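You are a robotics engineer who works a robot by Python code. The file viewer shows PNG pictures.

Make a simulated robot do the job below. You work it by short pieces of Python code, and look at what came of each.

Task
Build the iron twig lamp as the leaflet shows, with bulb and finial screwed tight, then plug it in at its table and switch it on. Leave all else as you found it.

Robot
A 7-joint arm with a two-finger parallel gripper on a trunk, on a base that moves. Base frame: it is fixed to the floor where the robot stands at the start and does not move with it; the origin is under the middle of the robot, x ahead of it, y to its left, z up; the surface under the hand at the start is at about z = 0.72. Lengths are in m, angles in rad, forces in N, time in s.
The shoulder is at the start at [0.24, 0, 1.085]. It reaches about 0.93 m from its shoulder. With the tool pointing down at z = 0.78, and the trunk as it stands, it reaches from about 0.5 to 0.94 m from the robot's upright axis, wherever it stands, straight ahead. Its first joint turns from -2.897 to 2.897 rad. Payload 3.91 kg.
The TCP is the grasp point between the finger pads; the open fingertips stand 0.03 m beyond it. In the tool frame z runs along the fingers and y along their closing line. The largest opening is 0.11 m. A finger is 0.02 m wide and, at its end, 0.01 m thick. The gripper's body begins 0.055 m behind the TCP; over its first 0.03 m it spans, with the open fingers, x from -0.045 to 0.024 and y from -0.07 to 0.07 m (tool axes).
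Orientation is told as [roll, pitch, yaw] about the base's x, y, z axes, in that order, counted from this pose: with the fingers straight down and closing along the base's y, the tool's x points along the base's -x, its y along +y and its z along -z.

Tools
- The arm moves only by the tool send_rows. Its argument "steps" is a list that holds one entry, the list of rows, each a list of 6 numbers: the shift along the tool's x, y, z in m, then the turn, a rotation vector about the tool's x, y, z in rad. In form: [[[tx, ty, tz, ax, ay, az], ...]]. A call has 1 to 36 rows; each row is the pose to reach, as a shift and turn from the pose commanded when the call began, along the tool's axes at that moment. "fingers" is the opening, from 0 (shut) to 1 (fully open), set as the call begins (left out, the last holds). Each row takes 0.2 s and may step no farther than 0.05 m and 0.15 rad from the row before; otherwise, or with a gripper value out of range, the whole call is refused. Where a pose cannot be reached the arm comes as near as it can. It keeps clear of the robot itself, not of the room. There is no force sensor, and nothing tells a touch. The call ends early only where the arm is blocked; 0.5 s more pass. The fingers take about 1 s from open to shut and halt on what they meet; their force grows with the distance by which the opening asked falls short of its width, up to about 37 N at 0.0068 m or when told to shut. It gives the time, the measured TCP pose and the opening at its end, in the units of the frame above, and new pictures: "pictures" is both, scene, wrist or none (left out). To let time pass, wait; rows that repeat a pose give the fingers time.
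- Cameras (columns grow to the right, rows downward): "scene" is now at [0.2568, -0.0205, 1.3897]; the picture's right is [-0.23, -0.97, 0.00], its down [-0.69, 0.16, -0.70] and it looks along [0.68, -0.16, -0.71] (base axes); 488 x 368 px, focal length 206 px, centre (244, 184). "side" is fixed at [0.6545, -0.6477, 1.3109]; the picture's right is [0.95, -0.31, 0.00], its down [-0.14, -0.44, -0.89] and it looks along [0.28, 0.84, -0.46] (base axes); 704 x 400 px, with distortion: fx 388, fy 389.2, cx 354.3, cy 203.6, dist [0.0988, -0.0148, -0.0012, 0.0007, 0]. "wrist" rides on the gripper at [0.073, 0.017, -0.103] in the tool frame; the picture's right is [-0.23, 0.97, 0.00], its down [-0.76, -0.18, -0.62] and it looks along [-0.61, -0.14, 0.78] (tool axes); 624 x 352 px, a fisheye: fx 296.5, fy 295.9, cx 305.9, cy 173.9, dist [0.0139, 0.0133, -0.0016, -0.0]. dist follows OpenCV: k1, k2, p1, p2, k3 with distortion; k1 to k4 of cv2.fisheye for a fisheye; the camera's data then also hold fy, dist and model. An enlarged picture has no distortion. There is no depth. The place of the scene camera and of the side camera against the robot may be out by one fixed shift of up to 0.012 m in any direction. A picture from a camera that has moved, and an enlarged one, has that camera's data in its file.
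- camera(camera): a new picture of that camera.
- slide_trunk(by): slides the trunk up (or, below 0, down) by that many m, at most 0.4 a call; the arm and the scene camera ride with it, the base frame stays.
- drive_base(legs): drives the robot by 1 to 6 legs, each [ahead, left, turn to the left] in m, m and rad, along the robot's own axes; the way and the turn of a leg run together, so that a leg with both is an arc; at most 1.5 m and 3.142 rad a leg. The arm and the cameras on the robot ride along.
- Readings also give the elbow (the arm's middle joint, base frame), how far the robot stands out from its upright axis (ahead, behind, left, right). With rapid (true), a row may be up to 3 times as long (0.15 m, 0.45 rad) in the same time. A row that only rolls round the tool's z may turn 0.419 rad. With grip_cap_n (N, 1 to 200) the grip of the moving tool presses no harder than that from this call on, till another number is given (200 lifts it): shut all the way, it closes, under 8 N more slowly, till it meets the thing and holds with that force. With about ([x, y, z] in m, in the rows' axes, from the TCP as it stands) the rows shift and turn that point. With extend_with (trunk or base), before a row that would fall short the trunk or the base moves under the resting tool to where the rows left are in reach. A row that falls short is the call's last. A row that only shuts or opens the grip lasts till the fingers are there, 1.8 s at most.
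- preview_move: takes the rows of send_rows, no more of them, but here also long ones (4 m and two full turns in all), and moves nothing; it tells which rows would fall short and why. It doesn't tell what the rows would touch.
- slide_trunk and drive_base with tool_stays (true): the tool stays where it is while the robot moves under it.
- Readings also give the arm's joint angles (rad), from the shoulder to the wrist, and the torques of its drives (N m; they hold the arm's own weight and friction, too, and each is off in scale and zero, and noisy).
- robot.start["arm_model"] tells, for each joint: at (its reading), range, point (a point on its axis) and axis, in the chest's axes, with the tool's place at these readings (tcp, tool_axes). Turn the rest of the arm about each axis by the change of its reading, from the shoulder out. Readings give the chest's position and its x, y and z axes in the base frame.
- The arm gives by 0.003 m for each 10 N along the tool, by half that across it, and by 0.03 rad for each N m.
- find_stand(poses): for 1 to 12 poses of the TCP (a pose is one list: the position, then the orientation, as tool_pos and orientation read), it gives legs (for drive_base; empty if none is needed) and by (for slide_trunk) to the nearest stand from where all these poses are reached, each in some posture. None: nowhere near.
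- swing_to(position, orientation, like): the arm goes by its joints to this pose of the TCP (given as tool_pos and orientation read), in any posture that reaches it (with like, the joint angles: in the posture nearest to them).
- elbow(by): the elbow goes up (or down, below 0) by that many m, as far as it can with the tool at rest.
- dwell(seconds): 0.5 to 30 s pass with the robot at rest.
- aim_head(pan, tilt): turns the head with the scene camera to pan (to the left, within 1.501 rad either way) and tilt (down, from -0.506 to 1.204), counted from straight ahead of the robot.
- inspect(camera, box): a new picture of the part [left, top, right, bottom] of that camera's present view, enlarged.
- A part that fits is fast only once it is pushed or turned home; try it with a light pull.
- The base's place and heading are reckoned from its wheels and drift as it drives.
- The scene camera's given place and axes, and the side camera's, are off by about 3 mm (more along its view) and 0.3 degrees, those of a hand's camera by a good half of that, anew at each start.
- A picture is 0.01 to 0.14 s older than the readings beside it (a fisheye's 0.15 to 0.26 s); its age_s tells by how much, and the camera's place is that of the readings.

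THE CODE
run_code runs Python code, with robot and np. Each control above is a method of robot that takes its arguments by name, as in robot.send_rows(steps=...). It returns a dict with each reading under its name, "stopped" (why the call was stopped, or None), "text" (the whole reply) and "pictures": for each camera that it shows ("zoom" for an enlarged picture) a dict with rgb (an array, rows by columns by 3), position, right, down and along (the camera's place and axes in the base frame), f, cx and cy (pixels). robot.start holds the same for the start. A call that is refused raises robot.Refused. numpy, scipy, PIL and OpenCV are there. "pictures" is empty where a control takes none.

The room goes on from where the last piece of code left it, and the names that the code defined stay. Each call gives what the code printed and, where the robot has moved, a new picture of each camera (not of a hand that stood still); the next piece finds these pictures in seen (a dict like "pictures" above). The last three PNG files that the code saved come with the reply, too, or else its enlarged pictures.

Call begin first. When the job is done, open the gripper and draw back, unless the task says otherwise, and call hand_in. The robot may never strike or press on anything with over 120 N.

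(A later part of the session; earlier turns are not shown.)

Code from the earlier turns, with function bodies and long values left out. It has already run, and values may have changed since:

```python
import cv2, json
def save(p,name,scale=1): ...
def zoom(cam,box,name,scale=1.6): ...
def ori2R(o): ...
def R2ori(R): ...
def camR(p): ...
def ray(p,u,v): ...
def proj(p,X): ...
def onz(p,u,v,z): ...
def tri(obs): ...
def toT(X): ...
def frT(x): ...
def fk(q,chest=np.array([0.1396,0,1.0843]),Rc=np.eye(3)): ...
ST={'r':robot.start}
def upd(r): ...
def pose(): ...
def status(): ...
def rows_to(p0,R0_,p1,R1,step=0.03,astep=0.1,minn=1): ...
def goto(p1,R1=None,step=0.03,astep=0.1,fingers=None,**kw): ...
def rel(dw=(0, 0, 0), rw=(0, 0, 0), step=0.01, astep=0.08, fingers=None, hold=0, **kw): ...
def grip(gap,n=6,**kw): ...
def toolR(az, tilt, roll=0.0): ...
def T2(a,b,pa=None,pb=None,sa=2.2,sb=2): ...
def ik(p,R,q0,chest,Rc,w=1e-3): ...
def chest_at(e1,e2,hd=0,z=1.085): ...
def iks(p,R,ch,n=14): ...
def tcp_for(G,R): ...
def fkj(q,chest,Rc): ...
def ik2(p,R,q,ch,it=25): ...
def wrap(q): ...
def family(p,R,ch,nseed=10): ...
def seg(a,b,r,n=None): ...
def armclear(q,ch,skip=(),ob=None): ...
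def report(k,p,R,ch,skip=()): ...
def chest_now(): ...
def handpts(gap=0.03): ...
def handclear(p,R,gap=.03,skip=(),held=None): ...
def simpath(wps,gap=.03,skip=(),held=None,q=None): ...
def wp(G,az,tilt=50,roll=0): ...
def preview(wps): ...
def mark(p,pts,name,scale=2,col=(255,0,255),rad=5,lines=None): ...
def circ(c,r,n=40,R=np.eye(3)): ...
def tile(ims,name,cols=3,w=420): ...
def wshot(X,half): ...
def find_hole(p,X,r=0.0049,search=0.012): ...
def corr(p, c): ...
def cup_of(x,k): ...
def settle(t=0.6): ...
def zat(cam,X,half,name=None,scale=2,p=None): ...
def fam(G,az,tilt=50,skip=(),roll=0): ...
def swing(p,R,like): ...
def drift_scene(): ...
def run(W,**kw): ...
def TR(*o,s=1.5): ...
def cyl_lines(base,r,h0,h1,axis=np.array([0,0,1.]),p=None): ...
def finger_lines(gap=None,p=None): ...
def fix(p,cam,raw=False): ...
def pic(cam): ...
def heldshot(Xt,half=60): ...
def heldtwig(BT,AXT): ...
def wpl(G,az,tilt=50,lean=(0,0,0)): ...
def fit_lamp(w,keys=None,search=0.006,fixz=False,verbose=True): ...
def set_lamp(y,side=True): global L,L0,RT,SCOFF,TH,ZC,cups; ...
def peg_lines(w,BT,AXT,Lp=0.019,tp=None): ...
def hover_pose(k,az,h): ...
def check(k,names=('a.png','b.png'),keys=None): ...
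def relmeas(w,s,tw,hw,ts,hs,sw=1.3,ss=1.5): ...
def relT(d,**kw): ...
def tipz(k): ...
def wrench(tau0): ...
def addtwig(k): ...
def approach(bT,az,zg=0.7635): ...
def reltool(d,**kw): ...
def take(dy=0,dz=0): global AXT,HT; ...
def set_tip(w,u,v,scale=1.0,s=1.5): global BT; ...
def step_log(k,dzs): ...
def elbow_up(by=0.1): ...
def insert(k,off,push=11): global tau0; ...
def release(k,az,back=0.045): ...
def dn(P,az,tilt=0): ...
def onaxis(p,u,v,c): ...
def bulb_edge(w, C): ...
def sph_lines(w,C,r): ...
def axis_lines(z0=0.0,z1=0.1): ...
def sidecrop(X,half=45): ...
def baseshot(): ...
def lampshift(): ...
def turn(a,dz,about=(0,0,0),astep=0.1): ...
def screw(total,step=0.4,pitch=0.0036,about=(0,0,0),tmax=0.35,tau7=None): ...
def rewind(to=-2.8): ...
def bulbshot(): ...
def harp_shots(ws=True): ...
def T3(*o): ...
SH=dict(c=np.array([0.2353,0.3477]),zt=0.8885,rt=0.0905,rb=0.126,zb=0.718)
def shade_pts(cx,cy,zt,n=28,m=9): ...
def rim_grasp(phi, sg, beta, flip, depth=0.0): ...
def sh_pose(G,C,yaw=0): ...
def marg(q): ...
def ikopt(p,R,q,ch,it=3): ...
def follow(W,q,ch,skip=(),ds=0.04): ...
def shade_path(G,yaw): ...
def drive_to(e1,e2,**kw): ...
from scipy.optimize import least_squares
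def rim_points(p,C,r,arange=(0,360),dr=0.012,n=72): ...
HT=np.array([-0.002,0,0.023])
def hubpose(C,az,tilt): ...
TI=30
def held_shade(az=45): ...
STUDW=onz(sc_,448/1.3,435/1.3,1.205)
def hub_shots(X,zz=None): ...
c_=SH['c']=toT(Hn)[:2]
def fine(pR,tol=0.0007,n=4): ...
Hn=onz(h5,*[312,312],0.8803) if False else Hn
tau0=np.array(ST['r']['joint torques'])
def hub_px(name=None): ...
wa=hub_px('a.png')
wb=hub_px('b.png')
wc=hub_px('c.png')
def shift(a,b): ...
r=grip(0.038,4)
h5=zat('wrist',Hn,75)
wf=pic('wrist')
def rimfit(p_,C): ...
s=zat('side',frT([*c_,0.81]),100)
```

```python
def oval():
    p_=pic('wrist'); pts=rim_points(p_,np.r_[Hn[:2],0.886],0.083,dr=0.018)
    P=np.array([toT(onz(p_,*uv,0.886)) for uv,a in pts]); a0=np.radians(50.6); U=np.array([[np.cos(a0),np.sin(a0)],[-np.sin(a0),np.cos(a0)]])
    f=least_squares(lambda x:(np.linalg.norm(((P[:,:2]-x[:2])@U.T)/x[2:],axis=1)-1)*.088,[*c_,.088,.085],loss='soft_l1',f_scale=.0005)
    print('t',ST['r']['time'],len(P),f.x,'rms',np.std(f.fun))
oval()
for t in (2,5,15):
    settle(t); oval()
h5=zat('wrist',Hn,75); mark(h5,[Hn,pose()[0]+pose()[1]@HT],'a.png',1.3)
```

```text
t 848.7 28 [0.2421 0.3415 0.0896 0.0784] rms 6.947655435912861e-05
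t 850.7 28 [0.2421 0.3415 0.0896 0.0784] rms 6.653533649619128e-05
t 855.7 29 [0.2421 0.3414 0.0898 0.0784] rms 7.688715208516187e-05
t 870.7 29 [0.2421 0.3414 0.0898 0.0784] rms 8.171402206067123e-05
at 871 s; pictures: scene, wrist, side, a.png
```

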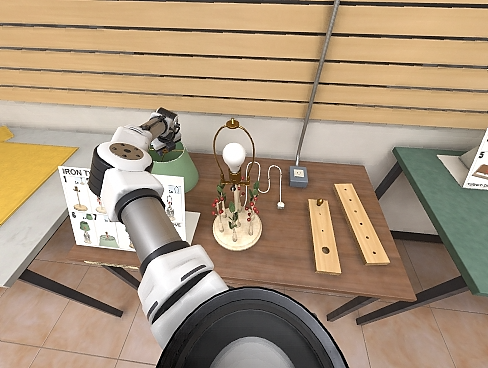

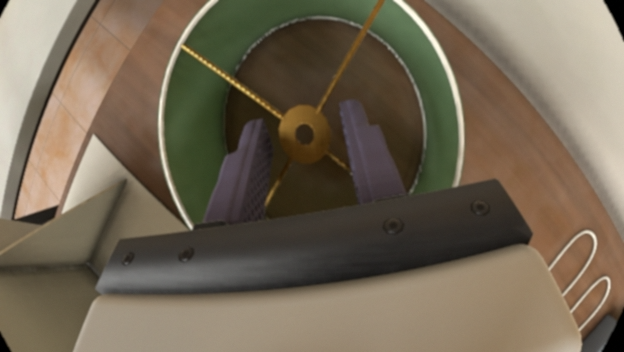

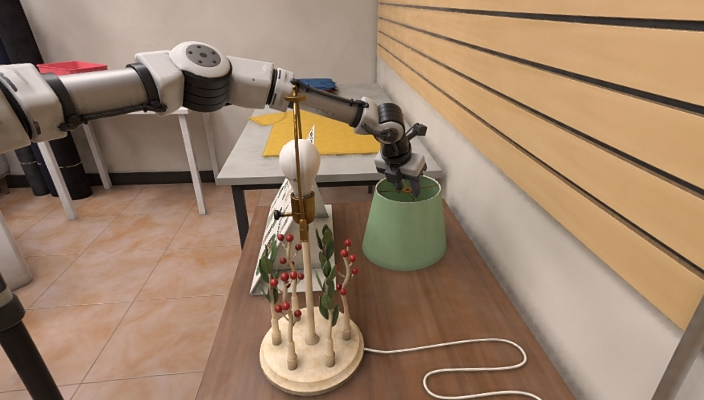

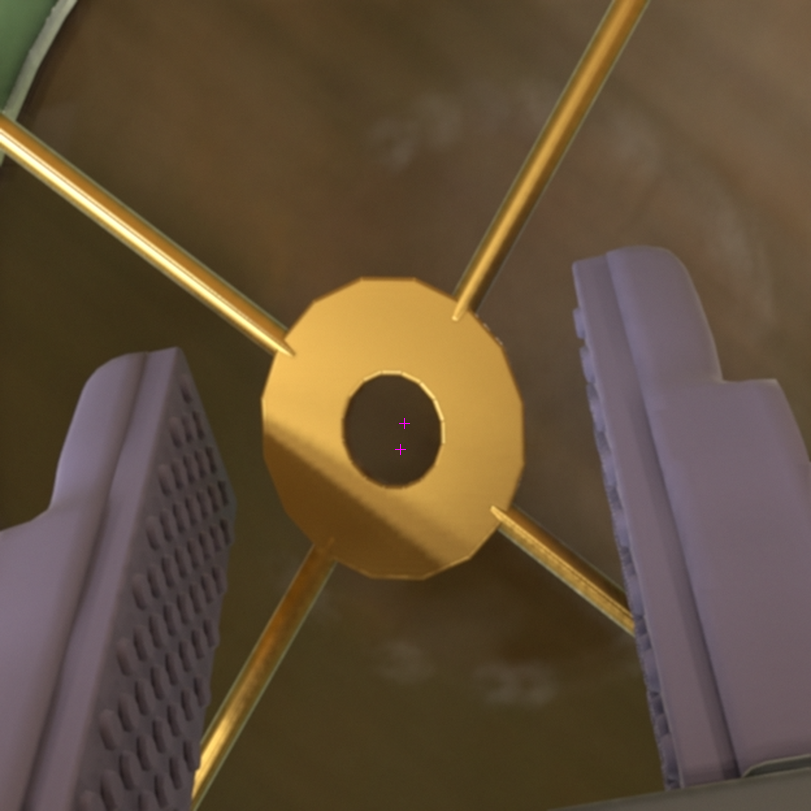

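```python
grip(0.06,6); settle(); oval()
relT([0,0,0.04],step=0.01); oval()
settle(3); oval()
h5=zat('wrist',Hn,60); mark(h5,[Hn],'a.png',1.3)
s=zat('side',frT([*c_,0.81]),100); mark(s,[],'c.png',1.5,lines=[circ(frT([c_[0]+.0014,c_[1]+.002,0.889]),0.0905),circ(frT([c_[0]+.0014,c_[1]+.002,0.719]),0.126)])
```

```text
t 873.1 27 [0.2421 0.3414 0.0897 0.0785] rms 7.500675146990833e-05
t 874.9 31 [0.2425 0.3411 0.09   0.0787] rms 9.853282103061215e-05
t 877.9 28 [0.2425 0.3411 0.0899 0.0787] rms 8.086351921108003e-05
at 878 s; pictures: scene, wrist, side, a.png, c.png
```

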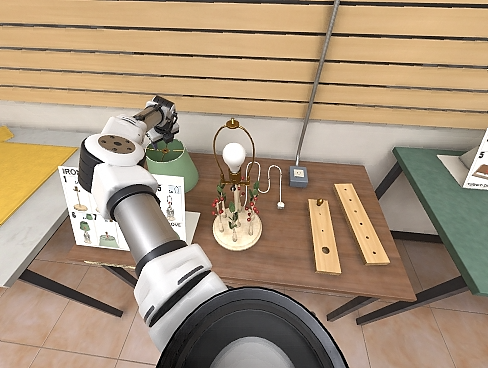

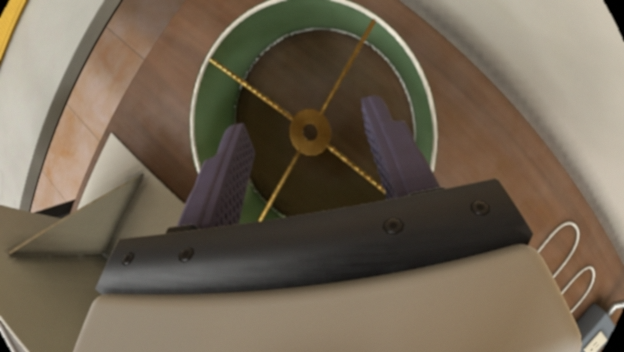

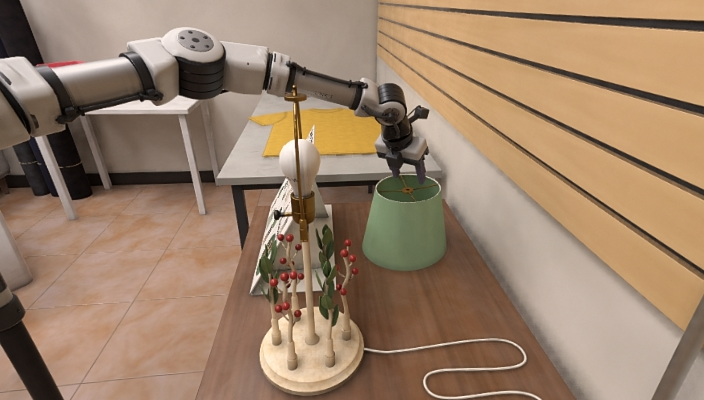

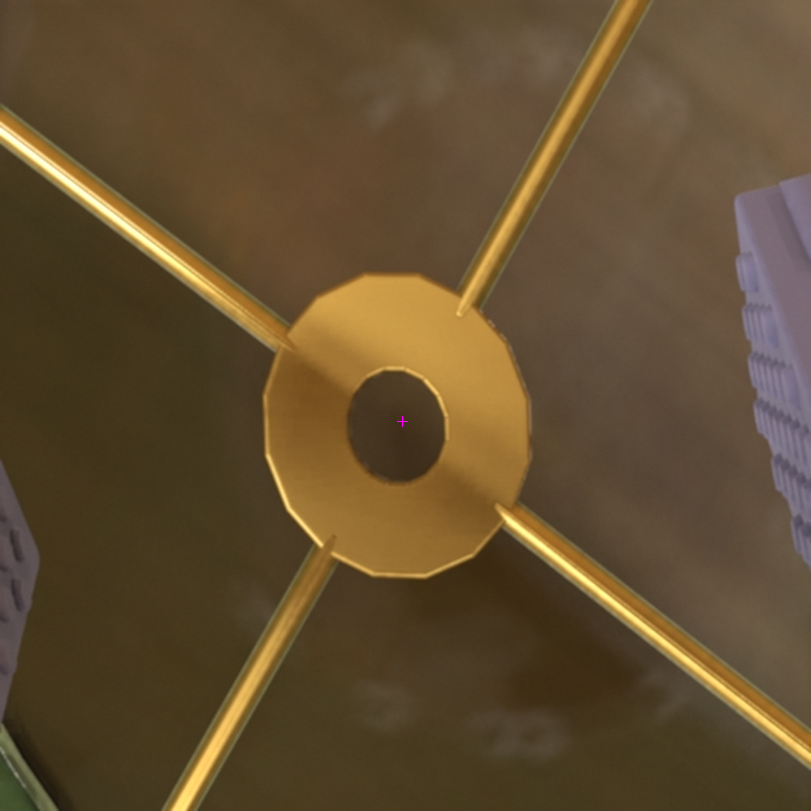

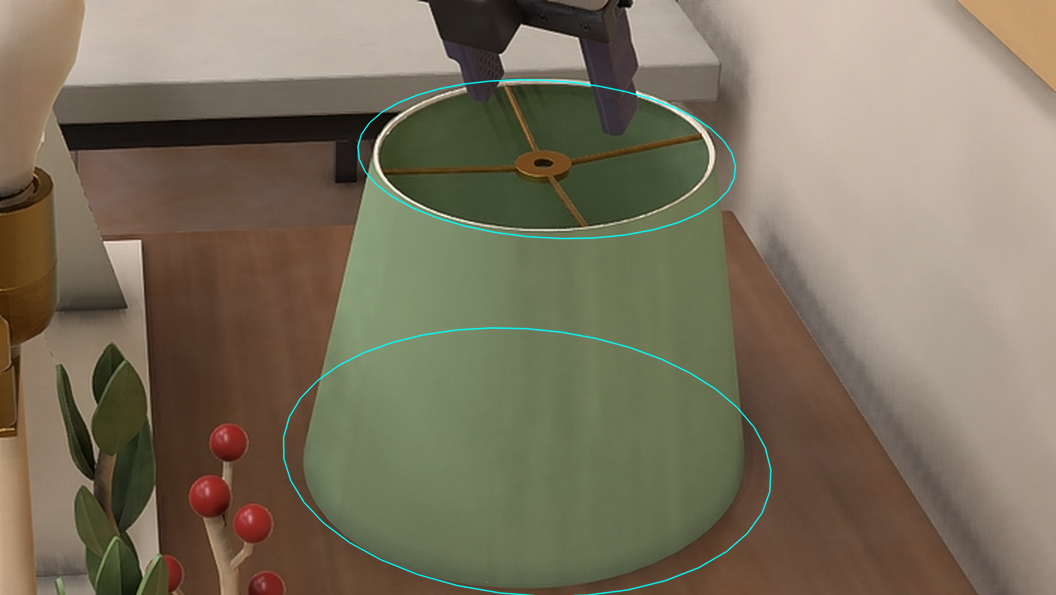

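```python
Hn=onz(h5,397/1.3,425/1.3,0.8803); c_=SH['c']=toT(Hn)[:2]; print(c_)
grip(0.04,3)
tg=hubpose([*c_,0.8783],50.6,TI)
run([tg],step=0.005); oval()
p,R=pose(); print('hub in tool',R.T@(Hn-[0,0,.002]-p))
r=grip(0.0245,6,grip_cap_n=9); print(r['finger_gap']); oval()
settle(1); print(ST['r']['finger_gap']); oval(); save(hub_px(),'a.png',1.3)
r=grip(0.045,6); settle(); oval(); save(hub_px(),'b.png',1.3)
```

```text
[0.2434 0.3411]
t 883.5 T [0.2374 0.3334 0.8982] z_tool(T) [ 0.3184  0.3837 -0.8668] x_tool(T) [0.5509 0.6693 0.4986] gap 0.042 
 q [-0.862, 1.656, 2.1, 0.833, -1.562, -0.899, 2.178] tau [-0.33, 22.84, -5.77, -4.11, 0.37, 0.4, 0.02] elbowT [-0.1622  0.1787  1.174 ] chest z 1.1621
arm clear 0.062 shade
t 883.5 30 [0.2416 0.34   0.0895 0.0784] rms 8.451909199401331e-05
hub in tool [-0.0015 -0.0003  0.0221]
0.0254
t 886.8 29 [0.2419 0.3399 0.0894 0.0765] rms 8.068480033957836e-05
0.0251
t 887.8 29 [0.242  0.34   0.0893 0.0754] rms 8.540934244985758e-05
t 890.2 29 [0.2419 0.3398 0.0896 0.0828] rms 7.282910880971978e-05
at 890 s; pictures: scene, wrist, side, a.png, b.png
```

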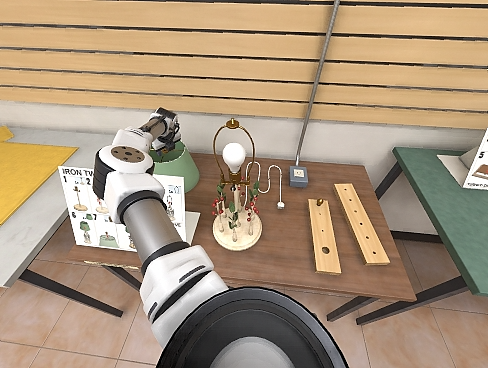

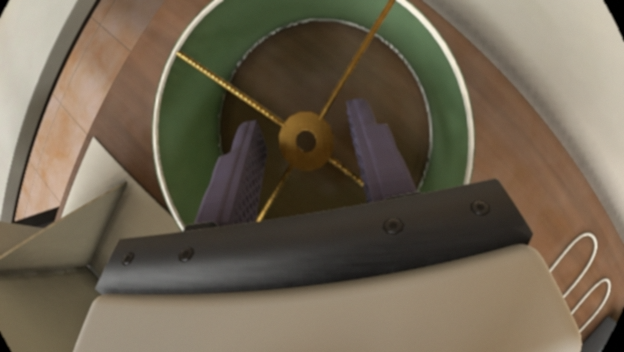

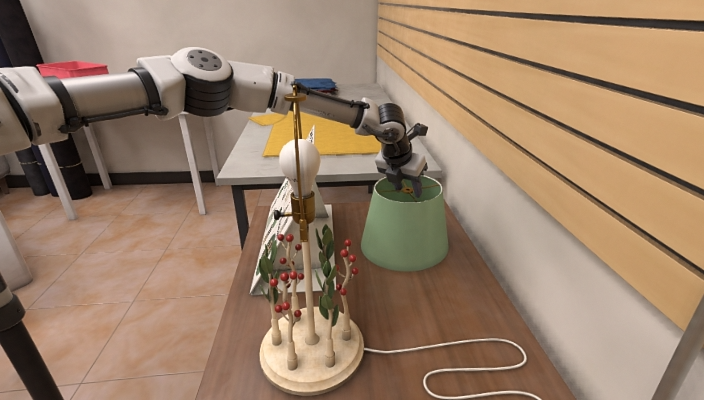

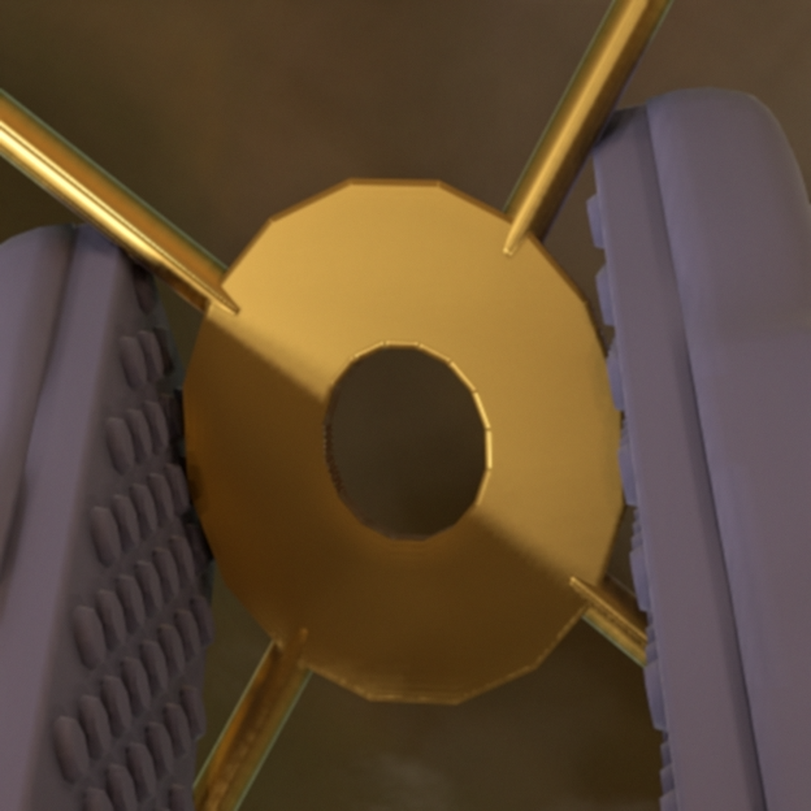

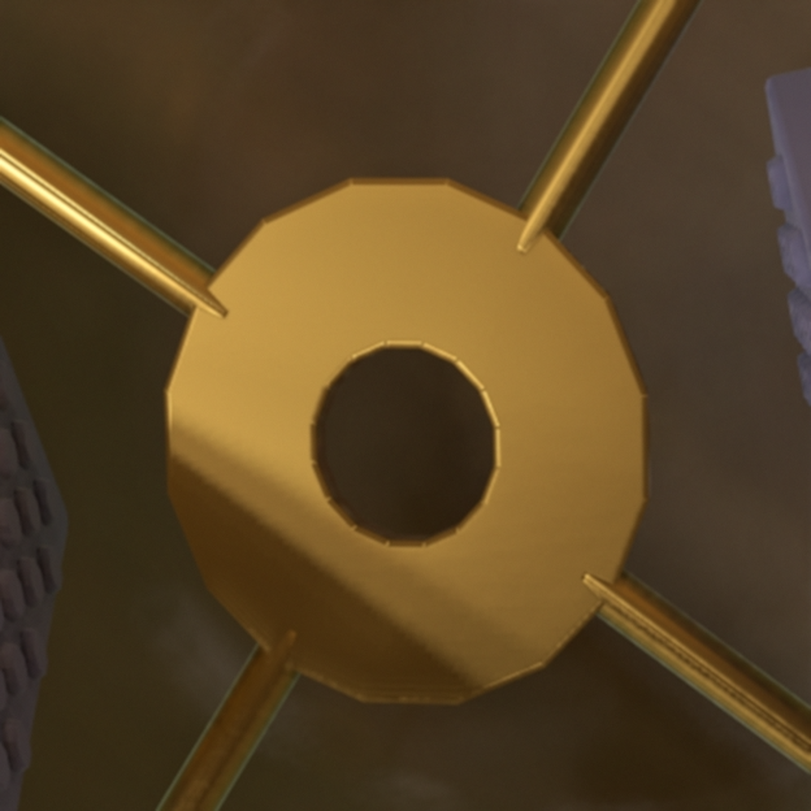

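```python
r=grip(0.034,5); settle(); oval()
for i in range(3):
    reltool([0,0.0018,0]); settle(); oval()
reltool([0,-0.004,0]); settle(); oval(); save(hub_px(),'b.png',1.3)
```

```text
t 893.1 29 [0.242  0.3399 0.0895 0.0827] rms 5.892143661967365e-05
t 895.0 28 [0.2427 0.3406 0.0896 0.0829] rms 7.431815654078458e-05
t 897.2 29 [0.2435 0.3394 0.0904 0.0836] rms 5.771635583218841e-05
t 899.3 29 [0.2451 0.3403 0.0901 0.0899] rms 8.848073618079332e-05
t 901.2 27 [0.2455 0.3394 0.0896 0.0895] rms 9.555137238797528e-05
at 901 s; pictures: scene, wrist, side, b.png
```

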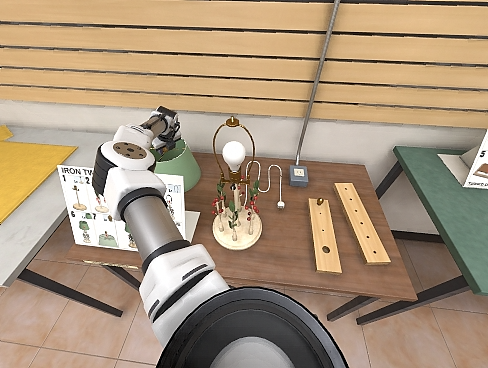

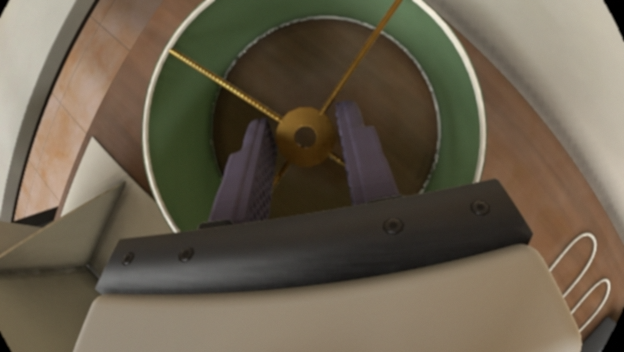

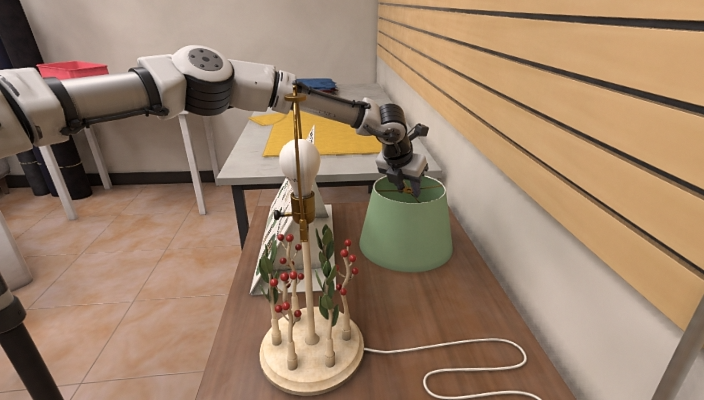

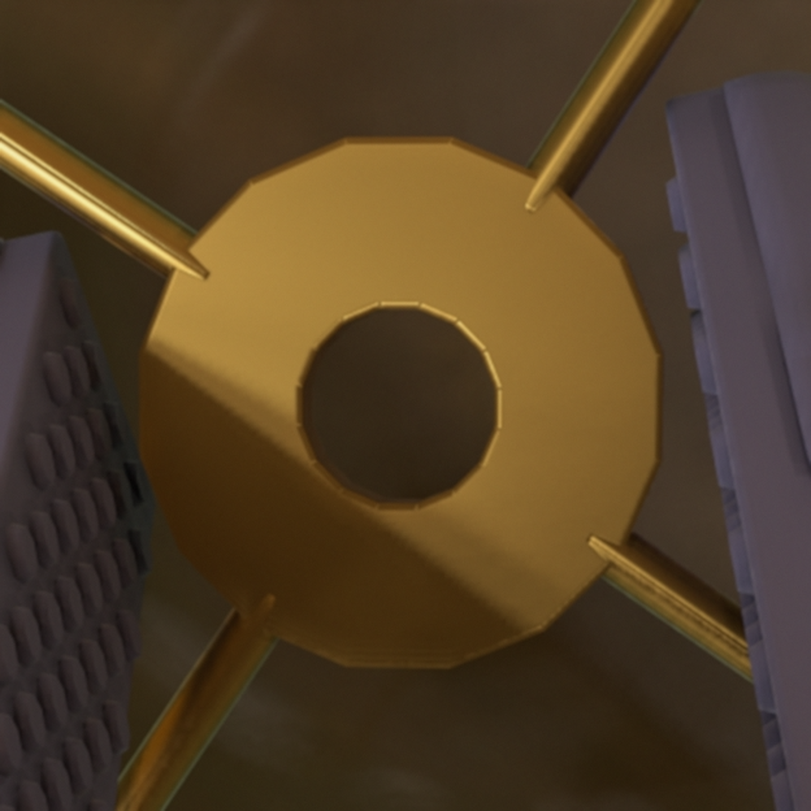

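```python
w=hub_px(); Hn=onz(w,399/1.3,405/1.3,0.8803); c_=SH['c']=toT(Hn)[:2]; p,R=pose(); print(c_,'hub in tool',R.T@(Hn-[0,0,.002]-p))
r=grip(0.0245,7,grip_cap_n=12); print(r['finger_gap']); settle(2); print(ST['r']['finger_gap'])
def hub_c(w):
    # centre of the hub's hole in a zoom, by the dark blob inside the brass
    g=w['rgb'].astype(int); brass=((g[...,0]-g[...,2])>45).astype(np.uint8)
    n,lab,st,cen=cv2.connectedComponentsWithStats(1-brass)
    k=[i for i in range(1,n) if 3000<st[i,4]<40000 and np.linalg.norm(cen[i]-312)<110]
    return [(cen[i].round(1),st[i,4]) for i in k]
wa=hub_px('a.png'); print(hub_c(wa))
relT([0,0,0.015],step=0.004); status(); print(hub_c(hub_px()))
for i in range(3):
    settle(6); wb=hub_px(); print(ST['r']['finger_gap'],hub_c(wb))
save(wb,'b.png',1.3)
s=zat('side',frT([*c_,0.81]),100,'c.png',1.5)
```

```text
[0.2462 0.3395] hub in tool [-0.0006  0.0003  0.0219]
0.0274
0.0254
[(array([304.2, 313.3]), np.int32(14111))]
t 907.0 T [0.2395 0.3339 0.9132] z_tool(T) [ 0.3192  0.3831 -0.8668] x_tool(T) [0.5509 0.6693 0.4986] gap 0.0244 
 q [-0.86, 1.702, 2.124, 0.852, -1.613, -0.908, 2.185] tau [-0.04, 23.96, -6.26, -4.76, 0.44, 0.52, -0.03] elbowT [-0.1684  0.1773  1.1849] chest z 1.1581
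[(array([305.3, 313.3]), np.int32(13919))]
0.0245 [(array([305.3, 313.4]), np.int32(13786))]
0.0245 [(array([305.5, 313.3]), np.int32(13625))]
0.0245 [(array([305.3, 313.4]), np.int32(13847))]
at 925 s; pictures: scene, wrist, side, a.png, b.png, c.png
```

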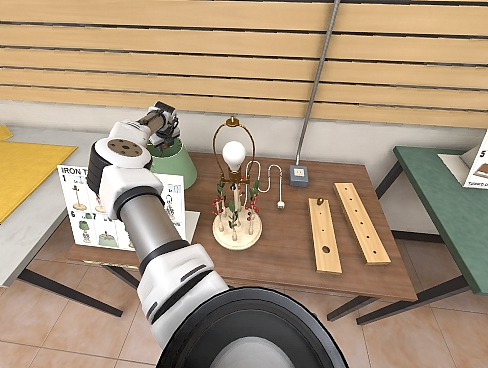

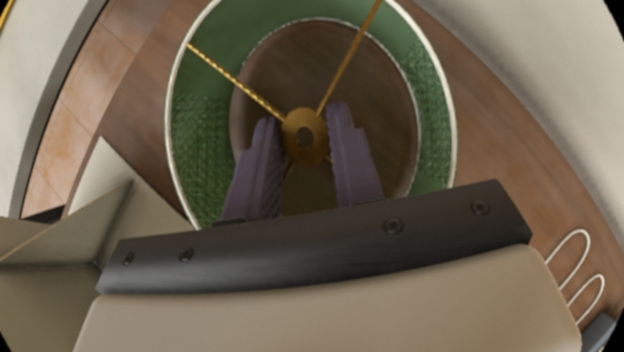

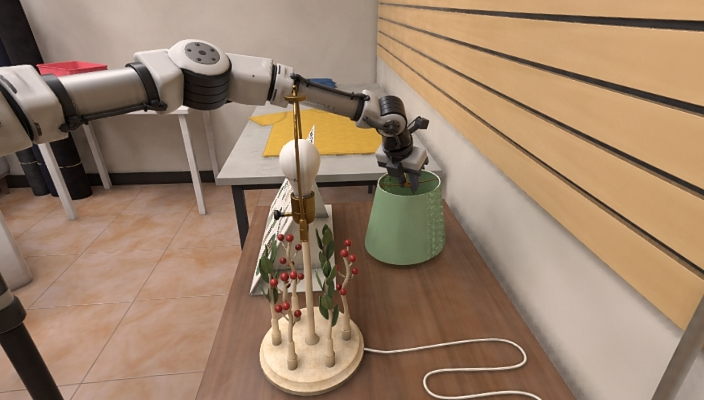

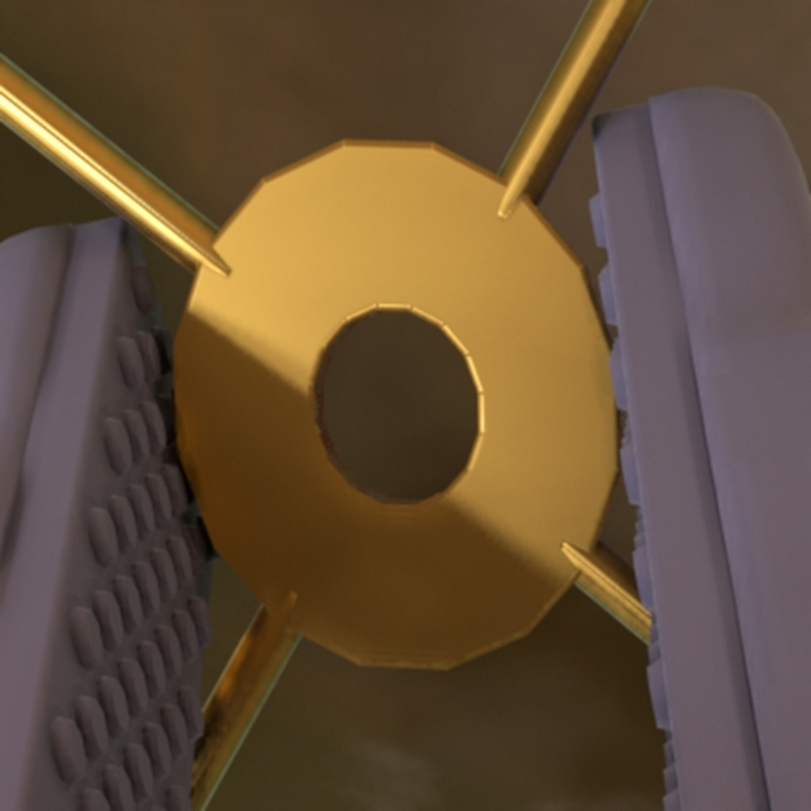

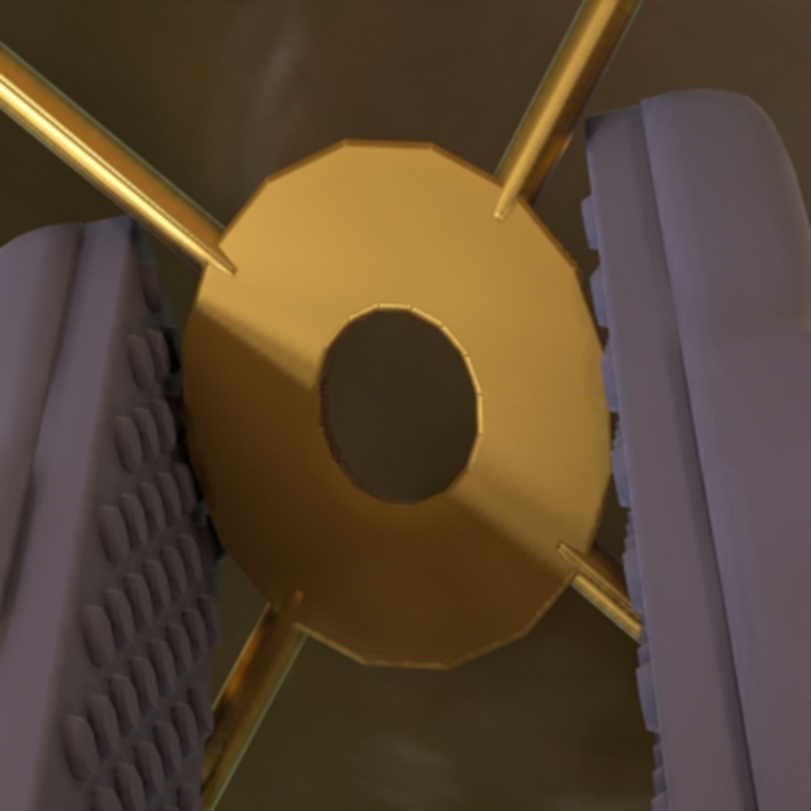

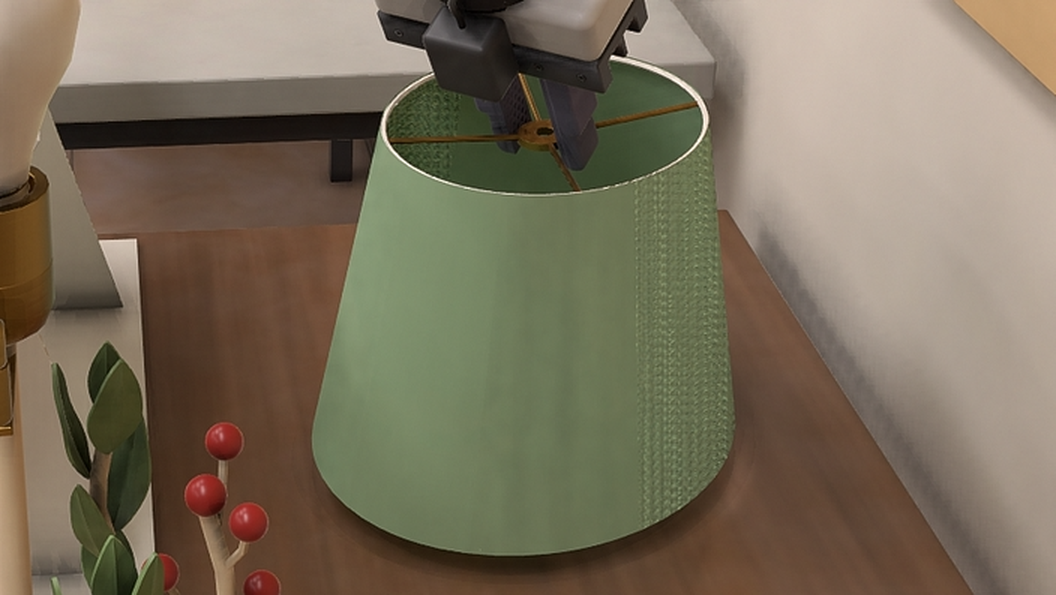

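```python
rel([0,0,0.025],step=0.025); rel([0,0,-0.025],step=0.025); settle(); print(ST['r']['finger_gap'],hub_c(hub_px()))
p,R=pose(); hc=toT(p+R@HT)
goto(*hubpose(hc,40,TI),astep=0.09); goto(*hubpose(hc,50.6,TI),astep=0.09); settle(1); print(ST['r']['finger_gap'],hub_c(hub_px('a.png'))); status()
s=zat('side',frT([*c_,0.81]),100,'c.png',1.5)
```

```text
0.0245 [(array([304.4, 313.3]), np.int32(13757))]
0.0245 [(array([304.6, 313. ]), np.int32(13588))]
t 930.4 T [0.2383 0.3335 0.9147] z_tool(T) [ 0.3158  0.3836 -0.8678] x_tool(T) [0.5461 0.6744 0.4969] gap 0.0245 
 q [-0.864, 1.698, 2.11, 0.85, -1.602, -0.916, 2.182] tau [-0.05, 24.17, -6.48, -4.42, 0.46, 0.53, 0.01] elbowT [-0.1683  0.1771  1.1836] chest z 1.1584
at 930 s; pictures: scene, wrist, side, a.png, c.png
```

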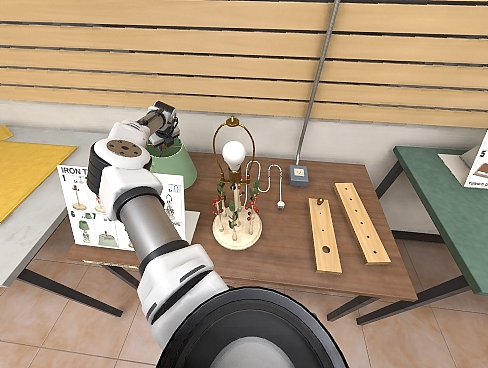

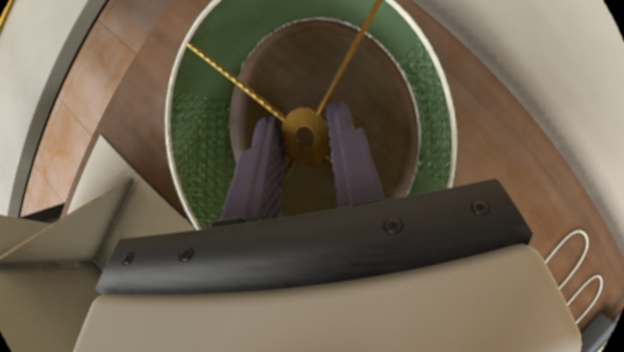

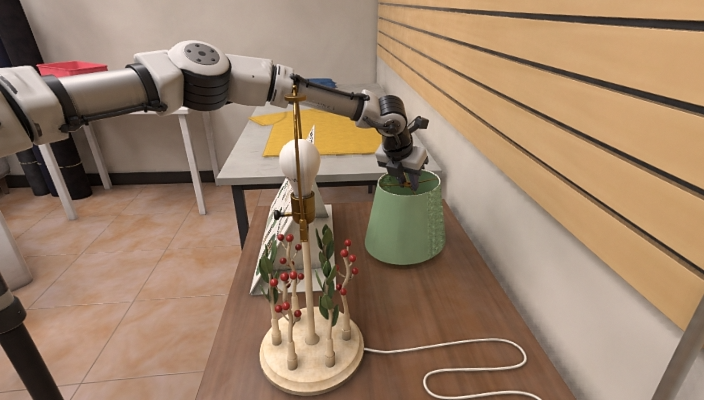

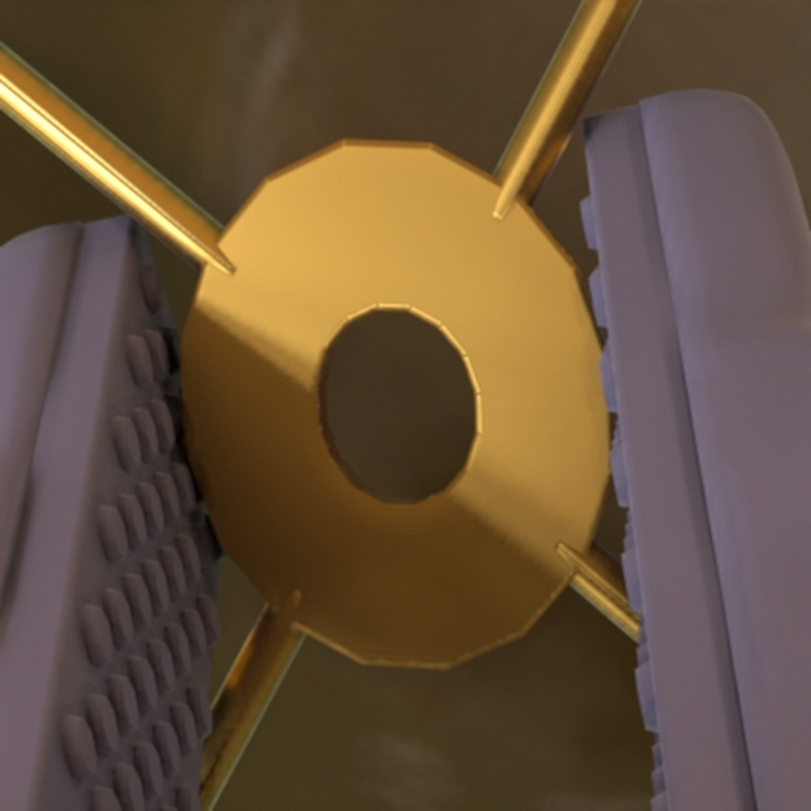

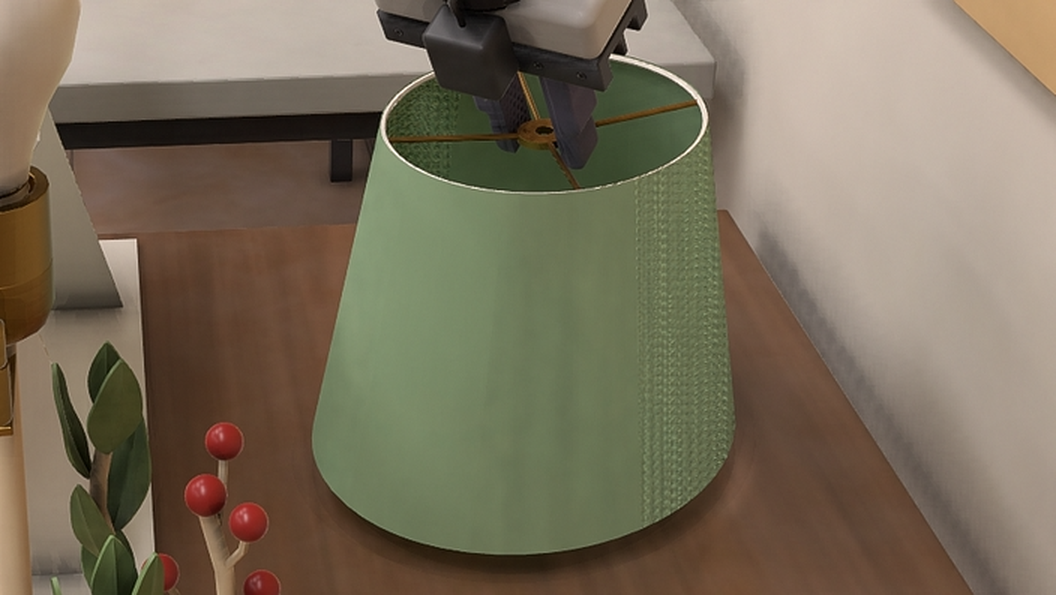

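```python
Wc=[hubpose([*c_,1.17],50.6,TI),hubpose([0.18,0.23,1.31],40,TI),hubpose([0.15,0.16,1.385],22,TI)]
r=preview(Wc)
if 'every row is in reach' in r['text']:
    for w_ in Wc:
        ok=run([w_],step=0.014,astep=0.04); hc_=hub_c(hub_px()); print(hc_)
        if not ok or not hc_ or np.linalg.norm(hc_[0][0]-[305,313])>8: break
s=zoom('side',[230,0,470,135],'a.png',1.5)
```

```text
every row is in reach
t 935.4 T [0.241  0.3325 1.1887] z_tool(T) [ 0.3125  0.3908 -0.8658] x_tool(T) [0.5475 0.6707 0.5003] gap 0.0245 
 q [-0.747, 1.972, 1.927, 0.515, -1.768, -1.325, 2.517] tau [-0.54, 24.13, -4.33, -3.7, 0.42, 0.69, -0.03] elbowT [-0.1504  0.1272  1.2848] chest z 1.1559
arm clear 0.131 harp
[]
at 935 s; pictures: scene, wrist, side, a.png
```

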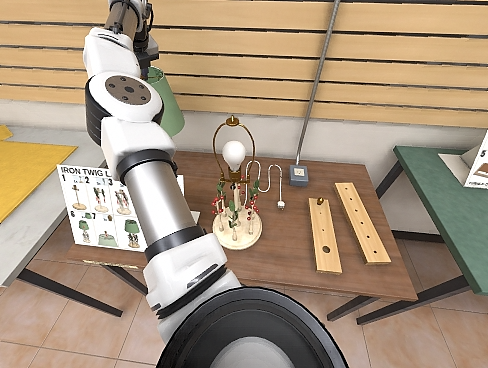

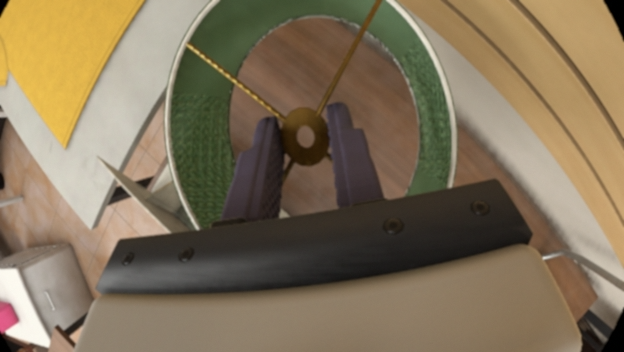

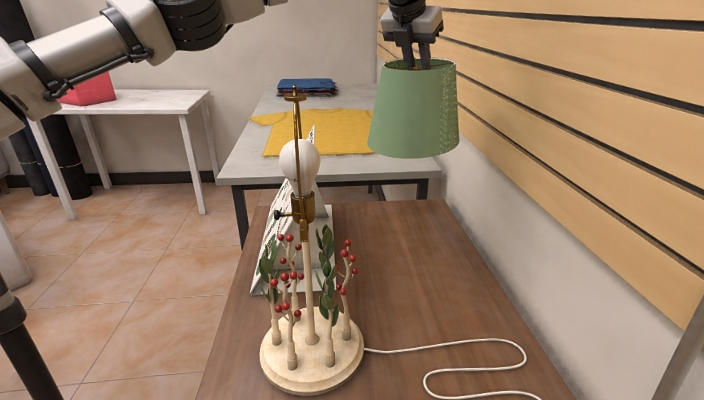

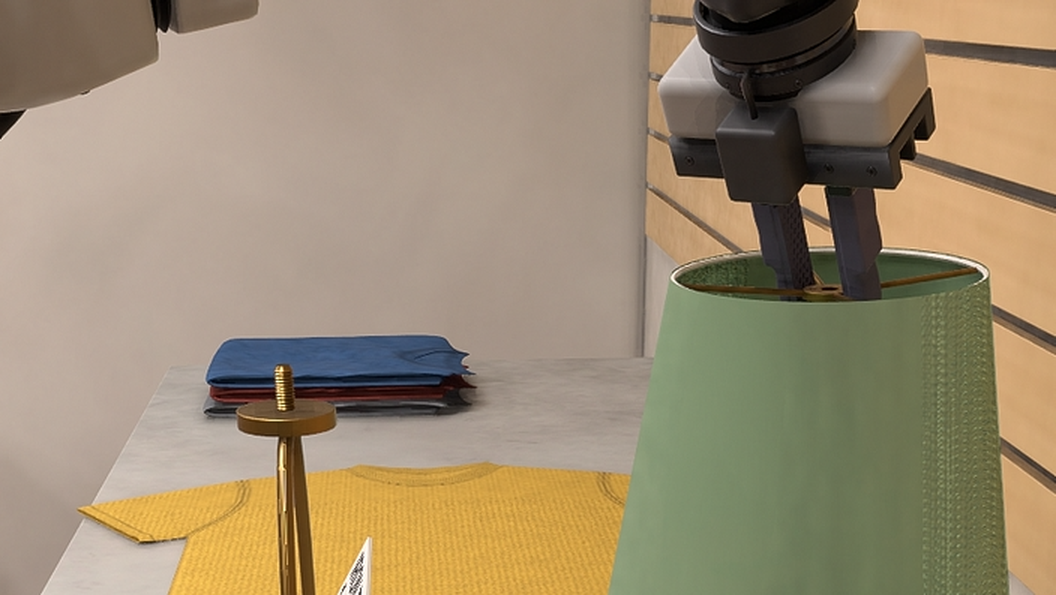

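```python
run(Wc[1:],step=0.012,astep=0.04)
hub_px('b.png')
p,R=pose(); hb=p+R@HT
s=zoom('side',[230,0,470,135]); mark(s,[frT([0,0,1.207])],'a.png',1.5,lines=[circ(hb-[0,0,0.16],0.125)])
```

```text
t 941.9 T [0.1407 0.1557 1.4061] z_tool(T) [ 0.4663  0.1885 -0.8643] x_tool(T) [0.8013 0.3239 0.5029] gap 0.0245 
 q [-0.993, 2.103, 1.075, 1.037, -1.545, -1.784, 2.628] tau [0.0, 17.51, -6.61, -1.3, 0.34, 0.67, 0.0] elbowT [-0.2337  0.1576  1.3554] chest z 1.1569
arm clear 0.234 harp
Traceback (most recent call last):
  File "code142", line 4, in <module>
    s=zoom('side',[230,0,470,135]); mark(s,[frT([0,0,1.207])],'a.png',1.5,lines=[circ(hb-[0,0,0.16],0.125)])
TypeError: zoom() missing 1 required positional argument: 'name'
at 942 s; pictures: scene, wrist, side, b.png
```

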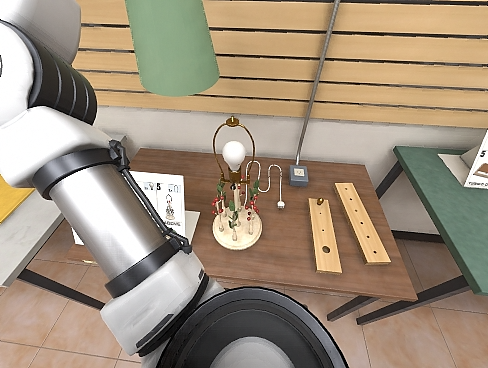

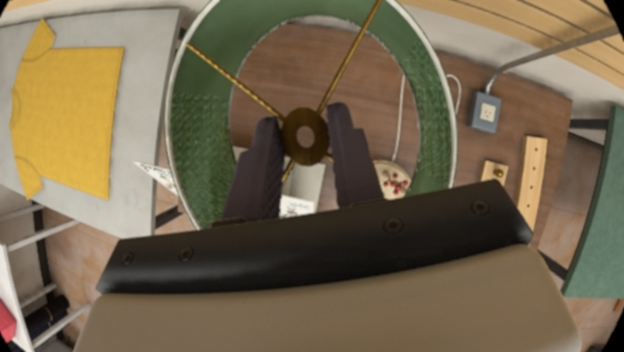

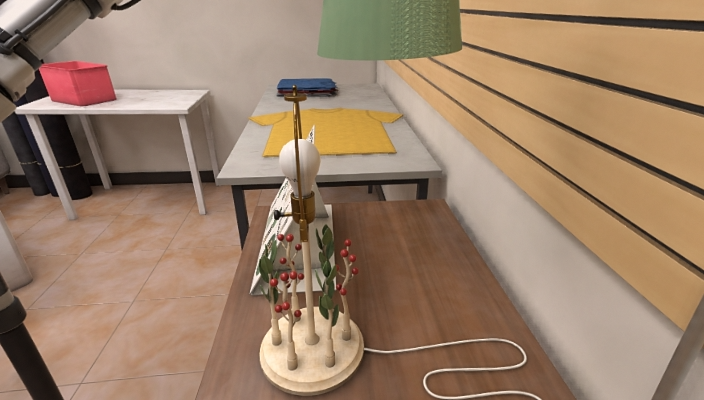

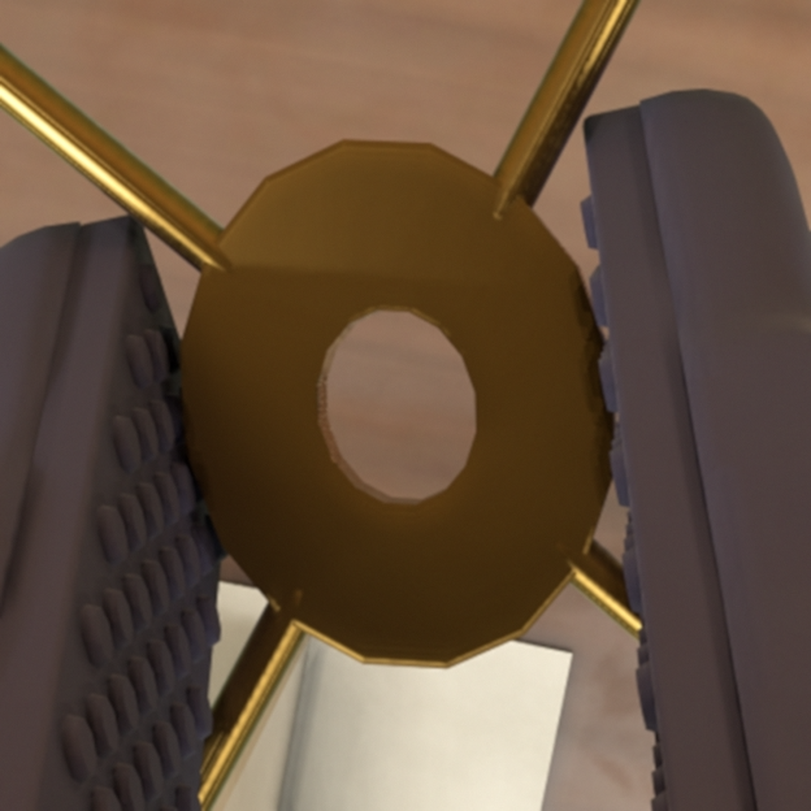

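```python
p,R=pose(); hb=p+R@HT
s=zoom('side',[230,0,470,135],'a.png'); mark(s,[frT([0,0,1.207])],'a.png',1.5,lines=[circ(hb-[0,0,0.16],0.125)])
SW=toT(STUDW)[:2]
W=[hubpose([*SW,1.386],0,TI)]
r=preview(W+[hubpose([*SW,1.29],5,TI),hubpose([*SW,1.24],45,TI)])
if 'every row is in reach' in r['text']:
    run(W,step=0.01,astep=0.04)
    p,R=pose(); print('hub',toT(p+R@HT))
    if np.linalg.norm(toT(p+R@HT)[:2]-SW)<0.01:
        run([hubpose([*SW,1.29],5,TI)],step=0.01,astep=0.04)
hub_px('b.png')
```

```text
every row is in reach
t 948.0 T [-0.0082 -0.0006  1.4062] z_tool(T) [ 0.4995  0.0025 -0.8663] x_tool(T) [0.8663 0.0008 0.4995] gap 0.0245 
 q [-1.206, 2.042, 0.723, 1.682, -1.861, -1.876, 2.409] tau [-0.6, 12.01, -6.81, -3.75, 0.43, 0.64, 0.03] elbowT [-0.2898  0.2002  1.3452] chest z 1.1574
arm clear 0.256 harp
hub [ 0.0015 -0.0005  1.3853]
t 951.0 T [-0.0091 -0.0017  1.3119] z_tool(T) [ 0.5005  0.0401 -0.8648] x_tool(T) [0.8616 0.0743 0.5021] gap 0.0245 
 q [-1.276, 1.908, 0.81, 1.963, -1.785, -1.772, 2.231] tau [0.21, 12.59, -7.33, -4.52, 0.58, 0.53, 0.01] elbowT [-0.3023  0.2347  1.2981] chest z 1.1567
arm clear 0.165 harp
at 951 s; pictures: scene, wrist, side, a.png, b.png
```

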